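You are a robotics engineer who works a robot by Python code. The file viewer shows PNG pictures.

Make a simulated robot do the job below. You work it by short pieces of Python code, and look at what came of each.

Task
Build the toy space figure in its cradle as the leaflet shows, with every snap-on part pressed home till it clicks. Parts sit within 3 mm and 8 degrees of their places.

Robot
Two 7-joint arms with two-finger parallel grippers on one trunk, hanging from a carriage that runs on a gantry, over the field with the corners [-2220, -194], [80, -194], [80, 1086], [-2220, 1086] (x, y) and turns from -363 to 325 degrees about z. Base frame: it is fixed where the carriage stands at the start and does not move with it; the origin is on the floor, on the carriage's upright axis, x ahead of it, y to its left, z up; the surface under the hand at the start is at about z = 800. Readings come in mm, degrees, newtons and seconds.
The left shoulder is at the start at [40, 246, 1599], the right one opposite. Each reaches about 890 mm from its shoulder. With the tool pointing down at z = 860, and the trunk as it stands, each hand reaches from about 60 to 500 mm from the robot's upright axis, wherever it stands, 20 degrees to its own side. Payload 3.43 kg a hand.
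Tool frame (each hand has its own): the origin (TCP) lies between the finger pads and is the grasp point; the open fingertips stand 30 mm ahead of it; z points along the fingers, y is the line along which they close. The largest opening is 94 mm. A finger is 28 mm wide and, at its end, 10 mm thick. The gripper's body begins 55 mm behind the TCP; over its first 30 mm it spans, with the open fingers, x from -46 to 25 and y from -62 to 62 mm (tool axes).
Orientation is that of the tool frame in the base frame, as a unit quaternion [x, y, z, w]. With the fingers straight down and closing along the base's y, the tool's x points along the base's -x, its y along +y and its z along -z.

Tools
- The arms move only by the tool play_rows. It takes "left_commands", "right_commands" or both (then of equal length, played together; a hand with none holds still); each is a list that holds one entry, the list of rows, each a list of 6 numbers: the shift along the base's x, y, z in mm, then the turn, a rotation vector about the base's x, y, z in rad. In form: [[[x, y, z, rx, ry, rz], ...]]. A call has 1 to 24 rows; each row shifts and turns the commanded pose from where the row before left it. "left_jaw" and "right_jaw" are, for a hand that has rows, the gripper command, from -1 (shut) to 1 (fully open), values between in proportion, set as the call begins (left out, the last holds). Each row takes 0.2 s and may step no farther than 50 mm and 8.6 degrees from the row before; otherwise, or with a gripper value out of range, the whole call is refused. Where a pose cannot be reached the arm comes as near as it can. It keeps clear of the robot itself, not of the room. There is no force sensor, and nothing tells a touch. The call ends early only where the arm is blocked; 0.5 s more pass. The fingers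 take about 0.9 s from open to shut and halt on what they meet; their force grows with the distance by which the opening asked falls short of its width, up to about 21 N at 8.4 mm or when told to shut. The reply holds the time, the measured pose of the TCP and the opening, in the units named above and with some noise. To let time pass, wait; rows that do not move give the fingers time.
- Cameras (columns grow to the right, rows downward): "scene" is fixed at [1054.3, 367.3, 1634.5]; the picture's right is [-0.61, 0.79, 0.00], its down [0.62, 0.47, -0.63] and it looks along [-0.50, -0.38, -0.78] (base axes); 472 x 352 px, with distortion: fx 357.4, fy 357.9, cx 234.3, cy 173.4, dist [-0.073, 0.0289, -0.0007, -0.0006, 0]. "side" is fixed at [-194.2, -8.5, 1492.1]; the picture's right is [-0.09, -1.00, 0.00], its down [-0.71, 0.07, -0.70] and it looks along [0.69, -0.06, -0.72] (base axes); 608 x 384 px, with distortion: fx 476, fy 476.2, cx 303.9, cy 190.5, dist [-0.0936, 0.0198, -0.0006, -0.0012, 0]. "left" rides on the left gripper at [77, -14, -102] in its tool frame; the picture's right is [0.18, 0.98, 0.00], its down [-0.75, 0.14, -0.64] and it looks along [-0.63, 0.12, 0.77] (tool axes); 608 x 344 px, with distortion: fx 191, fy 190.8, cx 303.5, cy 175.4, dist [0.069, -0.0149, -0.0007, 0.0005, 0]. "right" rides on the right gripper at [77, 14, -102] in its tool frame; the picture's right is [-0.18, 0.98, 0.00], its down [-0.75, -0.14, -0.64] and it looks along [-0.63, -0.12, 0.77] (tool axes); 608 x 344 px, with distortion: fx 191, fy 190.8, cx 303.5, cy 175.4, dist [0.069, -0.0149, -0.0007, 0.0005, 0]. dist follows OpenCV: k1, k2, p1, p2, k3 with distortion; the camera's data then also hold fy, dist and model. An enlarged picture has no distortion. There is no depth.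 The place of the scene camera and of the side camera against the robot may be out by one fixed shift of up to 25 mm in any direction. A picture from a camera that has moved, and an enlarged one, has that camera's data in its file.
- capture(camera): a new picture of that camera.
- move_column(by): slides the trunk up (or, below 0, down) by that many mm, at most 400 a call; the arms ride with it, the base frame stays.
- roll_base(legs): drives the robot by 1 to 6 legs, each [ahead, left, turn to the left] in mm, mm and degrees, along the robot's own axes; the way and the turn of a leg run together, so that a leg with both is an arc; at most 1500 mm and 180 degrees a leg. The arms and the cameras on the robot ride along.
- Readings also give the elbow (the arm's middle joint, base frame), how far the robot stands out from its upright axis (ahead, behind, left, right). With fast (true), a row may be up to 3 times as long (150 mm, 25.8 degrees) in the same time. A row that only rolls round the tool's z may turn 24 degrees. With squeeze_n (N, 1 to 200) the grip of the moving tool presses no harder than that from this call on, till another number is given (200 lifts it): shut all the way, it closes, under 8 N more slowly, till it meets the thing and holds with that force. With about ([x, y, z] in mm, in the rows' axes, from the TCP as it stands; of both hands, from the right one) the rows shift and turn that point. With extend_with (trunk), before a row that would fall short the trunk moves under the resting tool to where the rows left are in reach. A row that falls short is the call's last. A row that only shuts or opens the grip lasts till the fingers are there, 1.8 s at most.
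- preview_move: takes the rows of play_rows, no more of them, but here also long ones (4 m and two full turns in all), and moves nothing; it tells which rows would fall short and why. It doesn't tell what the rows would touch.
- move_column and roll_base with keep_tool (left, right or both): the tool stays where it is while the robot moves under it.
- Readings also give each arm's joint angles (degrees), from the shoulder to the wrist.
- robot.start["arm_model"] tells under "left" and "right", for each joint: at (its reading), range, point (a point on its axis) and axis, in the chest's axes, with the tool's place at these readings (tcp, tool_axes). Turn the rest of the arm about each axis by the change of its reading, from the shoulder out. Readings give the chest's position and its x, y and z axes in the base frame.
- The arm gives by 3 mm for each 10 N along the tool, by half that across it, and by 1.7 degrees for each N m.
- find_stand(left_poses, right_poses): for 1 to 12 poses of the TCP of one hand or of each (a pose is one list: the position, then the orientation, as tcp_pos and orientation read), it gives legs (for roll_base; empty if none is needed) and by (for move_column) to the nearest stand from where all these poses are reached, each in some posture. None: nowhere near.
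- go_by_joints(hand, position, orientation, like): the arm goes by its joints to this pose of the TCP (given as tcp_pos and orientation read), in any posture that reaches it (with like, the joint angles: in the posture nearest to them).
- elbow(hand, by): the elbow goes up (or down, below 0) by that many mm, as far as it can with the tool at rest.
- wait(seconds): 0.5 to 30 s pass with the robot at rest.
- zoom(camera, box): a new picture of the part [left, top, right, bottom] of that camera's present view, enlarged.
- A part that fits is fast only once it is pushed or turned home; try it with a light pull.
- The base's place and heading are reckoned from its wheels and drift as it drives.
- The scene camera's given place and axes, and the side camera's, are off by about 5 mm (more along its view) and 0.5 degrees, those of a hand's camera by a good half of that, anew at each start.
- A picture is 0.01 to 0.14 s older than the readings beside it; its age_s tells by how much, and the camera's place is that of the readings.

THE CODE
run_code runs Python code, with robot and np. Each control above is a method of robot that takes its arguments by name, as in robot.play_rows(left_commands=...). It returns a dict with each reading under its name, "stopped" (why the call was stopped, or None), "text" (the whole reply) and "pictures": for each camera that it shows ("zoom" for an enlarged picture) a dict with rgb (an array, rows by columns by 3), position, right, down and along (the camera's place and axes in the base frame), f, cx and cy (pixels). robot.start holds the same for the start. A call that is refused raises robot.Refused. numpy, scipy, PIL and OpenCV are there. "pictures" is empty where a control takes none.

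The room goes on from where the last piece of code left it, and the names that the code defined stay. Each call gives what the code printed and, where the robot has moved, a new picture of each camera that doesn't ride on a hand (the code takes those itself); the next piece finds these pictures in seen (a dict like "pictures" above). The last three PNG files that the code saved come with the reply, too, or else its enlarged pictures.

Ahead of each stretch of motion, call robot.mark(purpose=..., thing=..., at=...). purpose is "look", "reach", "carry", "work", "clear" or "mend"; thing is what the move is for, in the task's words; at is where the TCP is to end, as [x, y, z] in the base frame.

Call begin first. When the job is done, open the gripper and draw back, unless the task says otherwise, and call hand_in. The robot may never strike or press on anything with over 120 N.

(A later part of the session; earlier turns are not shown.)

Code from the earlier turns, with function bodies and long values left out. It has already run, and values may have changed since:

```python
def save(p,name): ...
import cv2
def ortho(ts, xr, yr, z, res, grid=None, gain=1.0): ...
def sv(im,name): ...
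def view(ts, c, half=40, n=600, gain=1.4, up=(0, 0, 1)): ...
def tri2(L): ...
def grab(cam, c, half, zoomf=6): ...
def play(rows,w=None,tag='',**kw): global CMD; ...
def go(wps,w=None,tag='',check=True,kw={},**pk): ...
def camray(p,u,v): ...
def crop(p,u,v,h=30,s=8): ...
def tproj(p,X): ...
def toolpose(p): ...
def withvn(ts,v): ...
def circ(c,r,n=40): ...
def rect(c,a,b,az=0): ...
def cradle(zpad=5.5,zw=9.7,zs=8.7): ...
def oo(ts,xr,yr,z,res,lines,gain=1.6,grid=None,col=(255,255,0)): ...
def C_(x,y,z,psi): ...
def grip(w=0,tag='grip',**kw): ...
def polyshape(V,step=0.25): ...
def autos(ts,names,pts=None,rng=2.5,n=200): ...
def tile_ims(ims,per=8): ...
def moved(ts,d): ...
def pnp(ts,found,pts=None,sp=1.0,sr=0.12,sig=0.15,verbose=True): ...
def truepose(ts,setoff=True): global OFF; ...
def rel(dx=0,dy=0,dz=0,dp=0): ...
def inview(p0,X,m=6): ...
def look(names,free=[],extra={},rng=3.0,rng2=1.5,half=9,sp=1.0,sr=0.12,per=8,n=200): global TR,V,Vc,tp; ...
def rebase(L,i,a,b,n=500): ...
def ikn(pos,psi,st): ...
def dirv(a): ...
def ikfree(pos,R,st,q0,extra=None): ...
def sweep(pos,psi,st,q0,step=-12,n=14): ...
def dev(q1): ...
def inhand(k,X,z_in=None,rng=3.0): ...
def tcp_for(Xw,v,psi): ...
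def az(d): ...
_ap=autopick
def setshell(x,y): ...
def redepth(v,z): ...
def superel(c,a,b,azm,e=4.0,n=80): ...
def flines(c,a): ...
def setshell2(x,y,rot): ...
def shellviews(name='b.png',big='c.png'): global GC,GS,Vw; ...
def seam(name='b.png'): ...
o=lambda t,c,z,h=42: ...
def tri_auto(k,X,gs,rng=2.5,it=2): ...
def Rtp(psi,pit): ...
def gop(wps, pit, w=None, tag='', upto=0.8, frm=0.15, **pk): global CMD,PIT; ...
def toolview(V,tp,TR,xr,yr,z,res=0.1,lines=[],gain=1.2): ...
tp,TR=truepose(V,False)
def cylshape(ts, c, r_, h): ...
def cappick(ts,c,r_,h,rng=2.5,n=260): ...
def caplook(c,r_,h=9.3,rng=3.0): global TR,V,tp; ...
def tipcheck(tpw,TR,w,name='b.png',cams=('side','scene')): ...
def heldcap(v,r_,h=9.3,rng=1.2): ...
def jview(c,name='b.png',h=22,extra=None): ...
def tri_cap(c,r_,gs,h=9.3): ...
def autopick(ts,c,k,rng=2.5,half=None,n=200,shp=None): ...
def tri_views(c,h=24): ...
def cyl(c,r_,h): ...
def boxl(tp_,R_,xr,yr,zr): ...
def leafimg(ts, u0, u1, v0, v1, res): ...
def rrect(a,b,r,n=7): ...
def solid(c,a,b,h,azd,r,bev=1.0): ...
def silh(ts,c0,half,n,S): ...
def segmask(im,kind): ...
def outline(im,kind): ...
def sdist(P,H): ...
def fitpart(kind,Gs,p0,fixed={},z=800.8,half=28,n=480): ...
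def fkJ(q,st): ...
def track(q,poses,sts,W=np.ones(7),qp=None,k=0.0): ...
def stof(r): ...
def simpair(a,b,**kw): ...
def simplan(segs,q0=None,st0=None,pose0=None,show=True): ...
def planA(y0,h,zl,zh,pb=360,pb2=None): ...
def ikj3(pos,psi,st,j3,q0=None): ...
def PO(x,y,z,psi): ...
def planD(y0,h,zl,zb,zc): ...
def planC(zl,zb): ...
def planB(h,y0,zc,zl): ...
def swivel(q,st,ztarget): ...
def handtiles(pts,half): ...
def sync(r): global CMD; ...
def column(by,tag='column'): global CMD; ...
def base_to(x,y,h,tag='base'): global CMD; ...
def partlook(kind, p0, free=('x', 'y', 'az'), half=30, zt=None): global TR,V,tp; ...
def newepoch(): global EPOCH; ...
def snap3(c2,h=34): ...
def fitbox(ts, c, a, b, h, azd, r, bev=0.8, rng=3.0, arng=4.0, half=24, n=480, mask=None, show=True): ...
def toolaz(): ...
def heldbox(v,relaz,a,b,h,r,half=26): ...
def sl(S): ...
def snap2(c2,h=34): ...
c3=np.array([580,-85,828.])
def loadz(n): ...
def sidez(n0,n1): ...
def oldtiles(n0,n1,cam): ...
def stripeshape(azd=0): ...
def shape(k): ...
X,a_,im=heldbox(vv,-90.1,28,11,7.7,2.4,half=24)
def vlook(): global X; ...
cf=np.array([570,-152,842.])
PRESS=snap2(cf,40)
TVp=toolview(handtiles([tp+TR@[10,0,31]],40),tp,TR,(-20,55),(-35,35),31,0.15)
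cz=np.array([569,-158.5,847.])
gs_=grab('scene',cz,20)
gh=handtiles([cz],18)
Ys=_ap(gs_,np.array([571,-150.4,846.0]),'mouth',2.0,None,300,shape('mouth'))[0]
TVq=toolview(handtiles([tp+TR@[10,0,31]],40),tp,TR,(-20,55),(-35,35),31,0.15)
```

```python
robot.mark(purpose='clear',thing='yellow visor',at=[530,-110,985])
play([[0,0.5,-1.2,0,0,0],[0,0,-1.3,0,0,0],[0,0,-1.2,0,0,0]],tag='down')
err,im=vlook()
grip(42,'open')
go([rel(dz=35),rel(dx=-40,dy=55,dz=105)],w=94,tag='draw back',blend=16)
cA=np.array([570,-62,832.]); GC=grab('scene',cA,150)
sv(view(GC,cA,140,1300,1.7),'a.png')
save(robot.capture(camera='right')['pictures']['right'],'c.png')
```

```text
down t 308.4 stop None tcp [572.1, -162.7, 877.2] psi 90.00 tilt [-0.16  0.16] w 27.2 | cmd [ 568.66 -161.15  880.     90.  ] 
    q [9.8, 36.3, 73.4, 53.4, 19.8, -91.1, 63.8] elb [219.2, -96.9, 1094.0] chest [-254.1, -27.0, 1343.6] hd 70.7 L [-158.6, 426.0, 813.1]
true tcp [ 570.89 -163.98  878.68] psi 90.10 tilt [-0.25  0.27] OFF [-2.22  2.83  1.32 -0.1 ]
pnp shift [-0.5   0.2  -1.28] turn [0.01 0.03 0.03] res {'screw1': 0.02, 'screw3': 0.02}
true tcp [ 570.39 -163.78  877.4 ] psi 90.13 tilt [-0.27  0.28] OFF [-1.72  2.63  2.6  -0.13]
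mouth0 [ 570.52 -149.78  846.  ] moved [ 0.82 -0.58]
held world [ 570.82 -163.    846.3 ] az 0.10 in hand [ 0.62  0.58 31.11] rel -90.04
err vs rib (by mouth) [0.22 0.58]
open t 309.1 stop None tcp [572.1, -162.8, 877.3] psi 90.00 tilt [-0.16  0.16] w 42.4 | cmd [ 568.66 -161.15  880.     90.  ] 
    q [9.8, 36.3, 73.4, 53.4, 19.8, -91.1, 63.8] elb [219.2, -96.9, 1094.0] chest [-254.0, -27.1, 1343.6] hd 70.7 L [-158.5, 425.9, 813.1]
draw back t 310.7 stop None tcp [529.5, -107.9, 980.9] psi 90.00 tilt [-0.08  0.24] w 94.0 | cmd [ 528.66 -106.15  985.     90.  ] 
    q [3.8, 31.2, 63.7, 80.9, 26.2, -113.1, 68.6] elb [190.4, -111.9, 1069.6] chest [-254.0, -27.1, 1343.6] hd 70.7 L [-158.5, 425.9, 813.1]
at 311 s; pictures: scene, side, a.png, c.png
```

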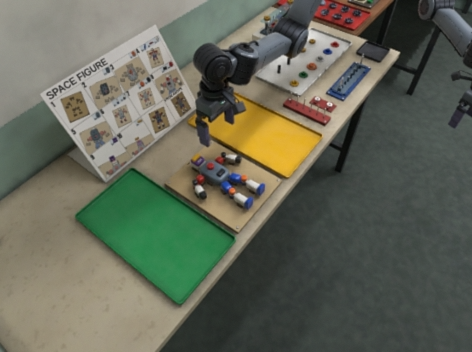

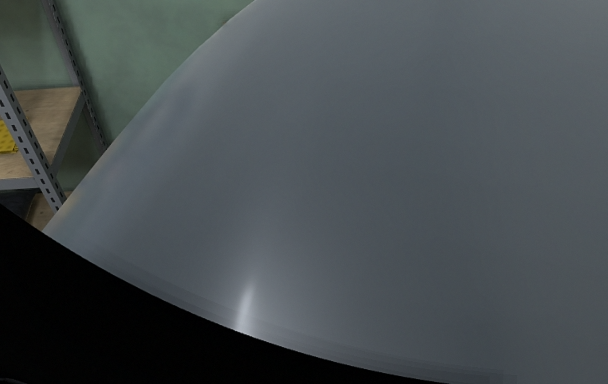

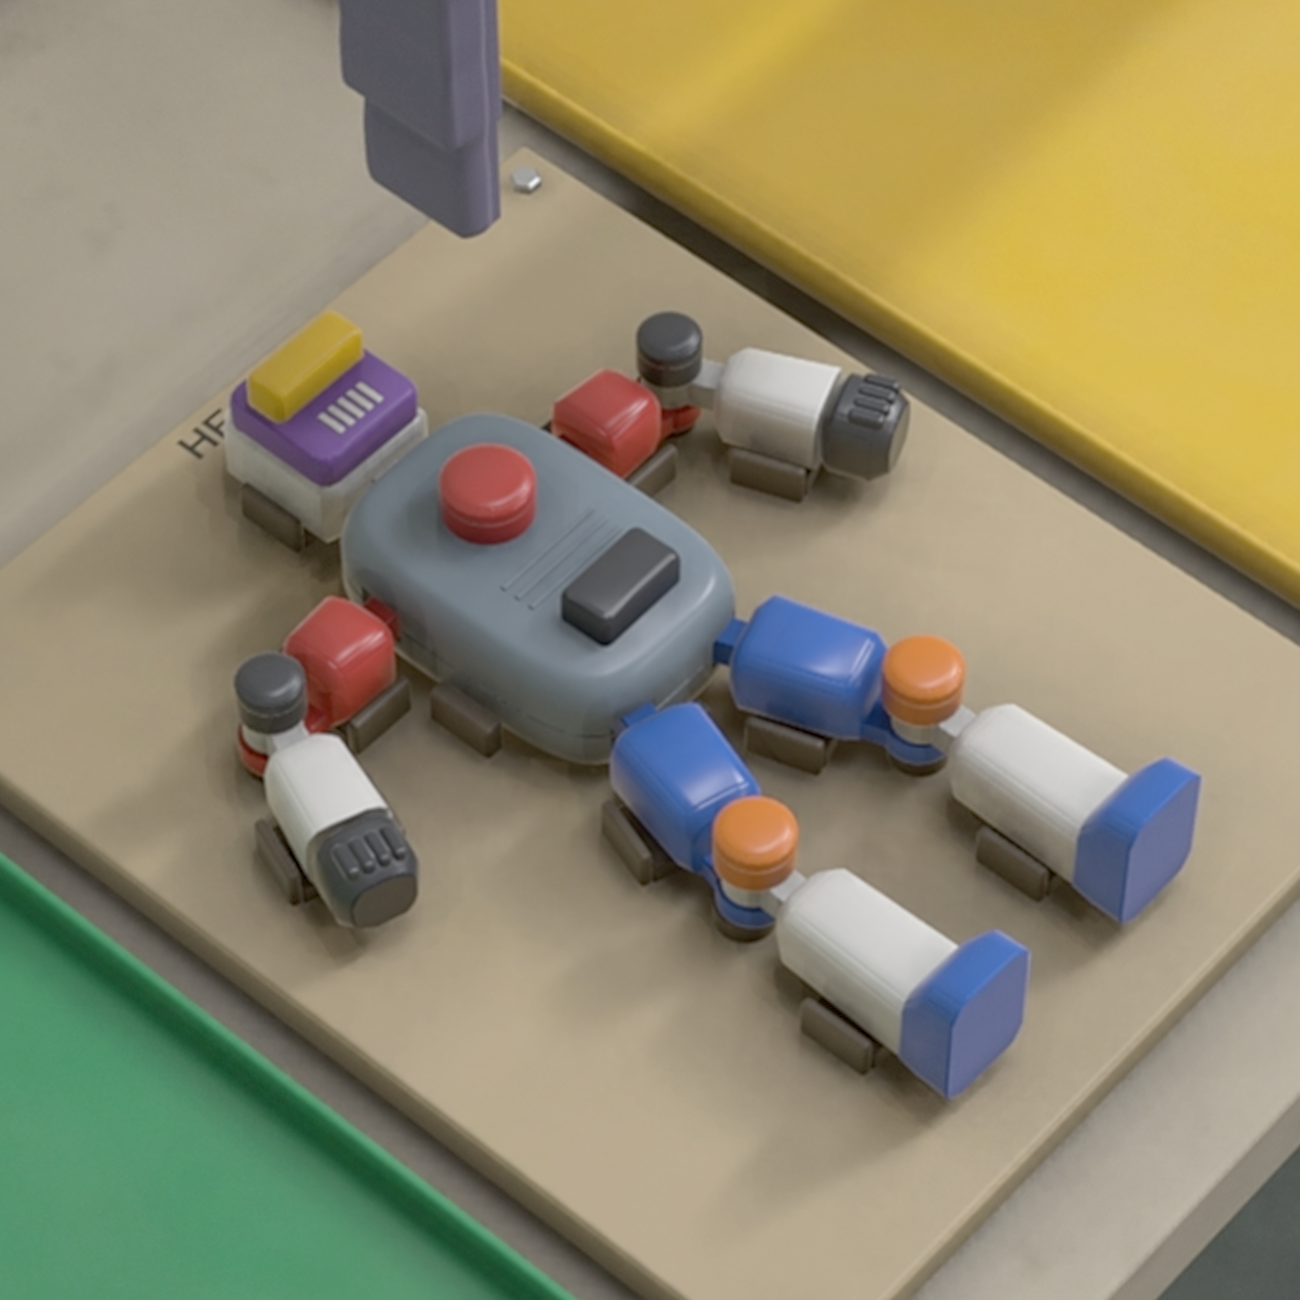

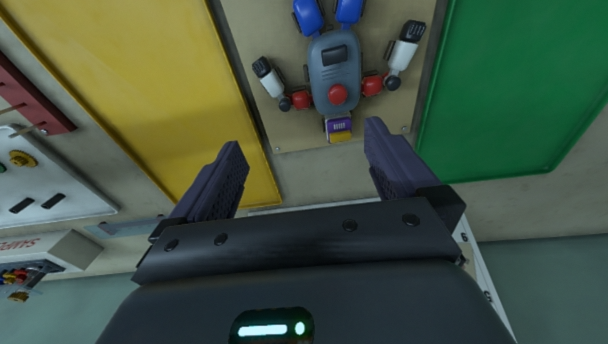

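```python
f1,f2=look(['screw1','screw3'],rng=4.0,sp=2.0,sr=0.12,half=13)
pts=dict(elbowN=([505.1,-113.8,832.7],7.3,9.3),elbowF=([635.1,-113.8,832.7],7.3,9.3),badge=([570.1,-107.4,843.7],10.3,9.5),kneeN=([541.1,-9.8,832.8],8.6,9.3),kneeF=([599.1,-9.8,832.8],8.6,9.3))
for k,(p,r_,h) in pts.items():
    p=np.array(p); Xs=cappick(GC,p,r_,h,3.0)[0]; s='%-7s scene off %s'%(k,(Xs-p)[:2].round(1))
    if not k.startswith('knee'):
        gh=handtiles([p+[0,0,4]],16); Xh=cappick(gh,p,r_,h,3.0)[0]; X3,e=tri2([(GC[0]['position'],Xs),(gh[0]['position'],Xh)]); s+=' hand off %s  3D off %s'%((Xh-p)[:2].round(1),(X3-p).round(1))
    print(s)
gh=handtiles([np.array([570,y,840.]) for y in (-165,-120,-75,-45)]+[np.array([x,y,835.]) for x in (500,535,605,640) for y in (-110,-65)],26)
for k,c_,dims in (('belt',[570.1,-69.5,843.4],(26,14,7.6,0,2.5)),('face',[570.1,-157.4,836.6],(31.6,31.6,8.8,0,3.9)),('visor',[570.1,-162.2,845.8],(28,11,7.7,0,2.4))):
    o=[]
    for g in (GC,gh):
        X_,a_,im=fitbox(g,c_,*dims,rng=2.5,arng=4,half=27); o.append(((X_-c_)[:2].round(1),round(a_,1)))
    print(k,o)
sv(ortho(gh,[470,670],[-190,-25],836,0.18,None,1.5),'b.png')
sv(np.hstack([view(GC,c3,58,700,1.9),view(GC,np.array([570,-155,838.]),34,700,1.9)]),'c.png')
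```

```text
true tcp [ 530.13 -108.35  980.56] psi 90.16 tilt [-0.13  0.2 ] OFF [-1.47  2.2   4.44 -0.16]
pnp shift [-0.43 -0.53  0.11] turn [-0.01  0.   -0.01] res {'screw1': 0.01, 'screw3': 0.0}
true tcp [ 529.68 -108.89  980.69] psi 90.15 tilt [-0.13  0.19] OFF [-1.01  2.74  4.31 -0.15]
elbowN  scene off [0.7 1.3] hand off [0.5 1.2]  3D off [ 0.5  1.1 -0.4]
elbowF  scene off [-0.2  1.9] hand off [0.1 1.9]  3D off [-0.   2.   0.3]
badge   scene off [ 0.4 -0.7] hand off [ 0.4 -0.7]  3D off [ 0.4 -0.7 -0. ]
kneeN   scene off [-0.  -0.3]
kneeF   scene off [-2.   0.5]
belt [(array([-0.2, -0.9]), np.float64(1.1)), (array([-0.4, -0.7]), np.float64(1.5))]
face [(array([ 0.7, -0.3]), np.float64(-0.1)), (array([ 0.4, -0.6]), np.float64(0.4))]
visor [(array([ 1. , -0.5]), np.float64(0.3)), (array([ 0.5, -0.8]), np.float64(0.5))]
at 311 s; pictures: a.png, b.png, c.png
```

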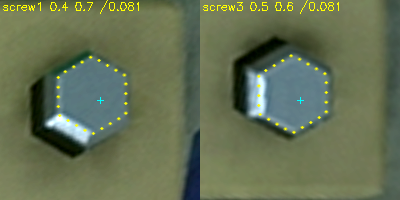

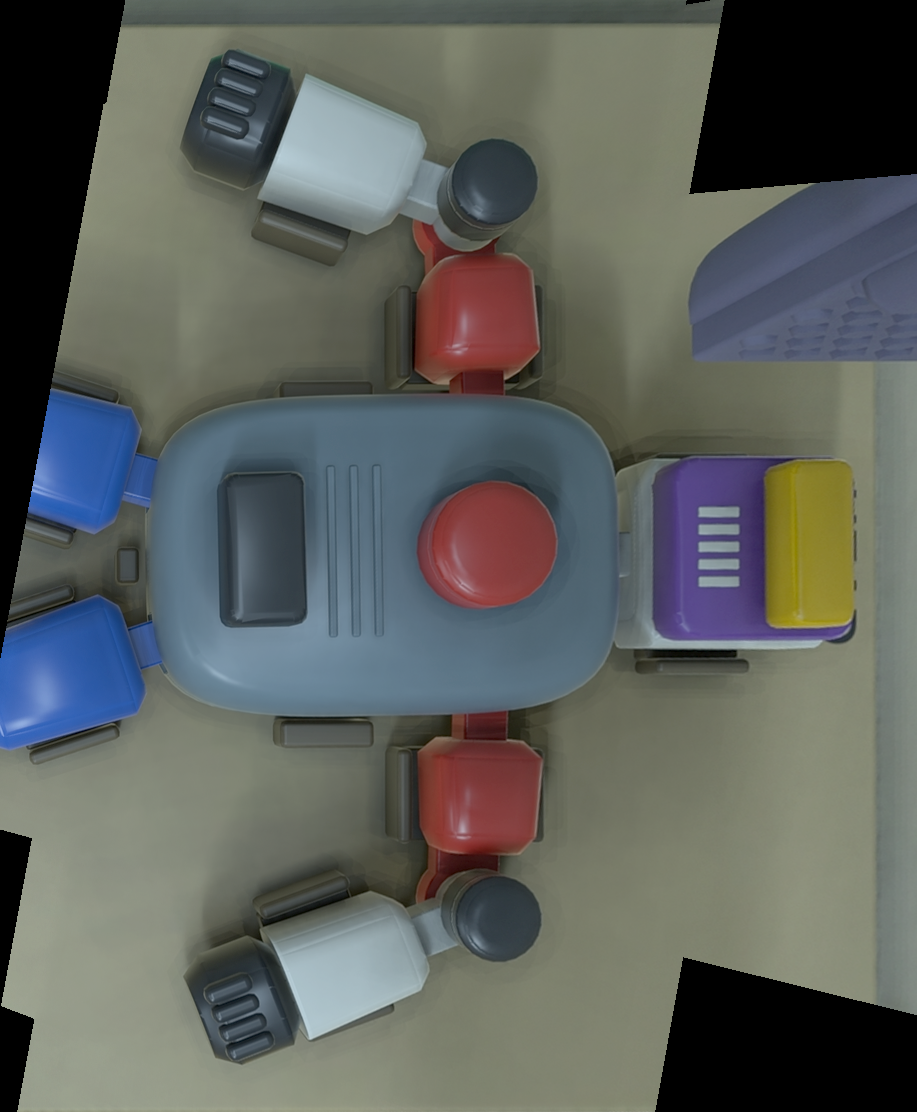

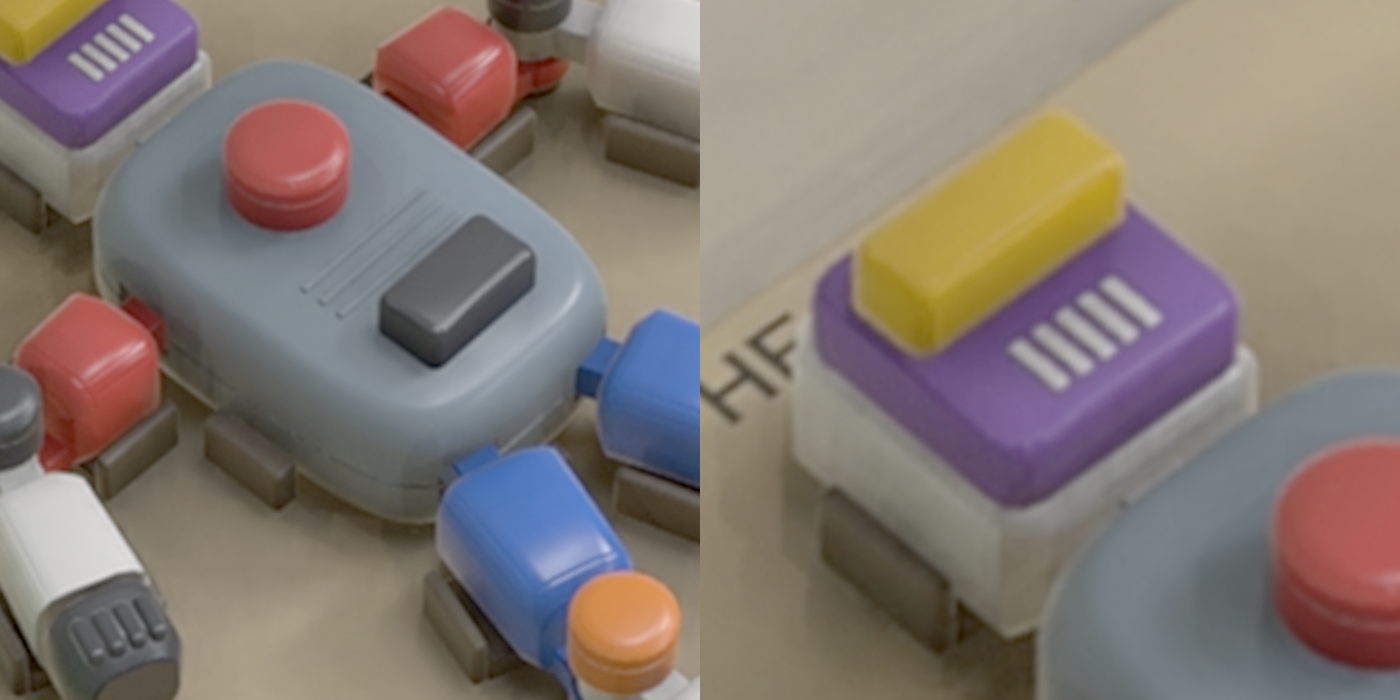

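Request:
hand_in()

```text
Handed in.
```

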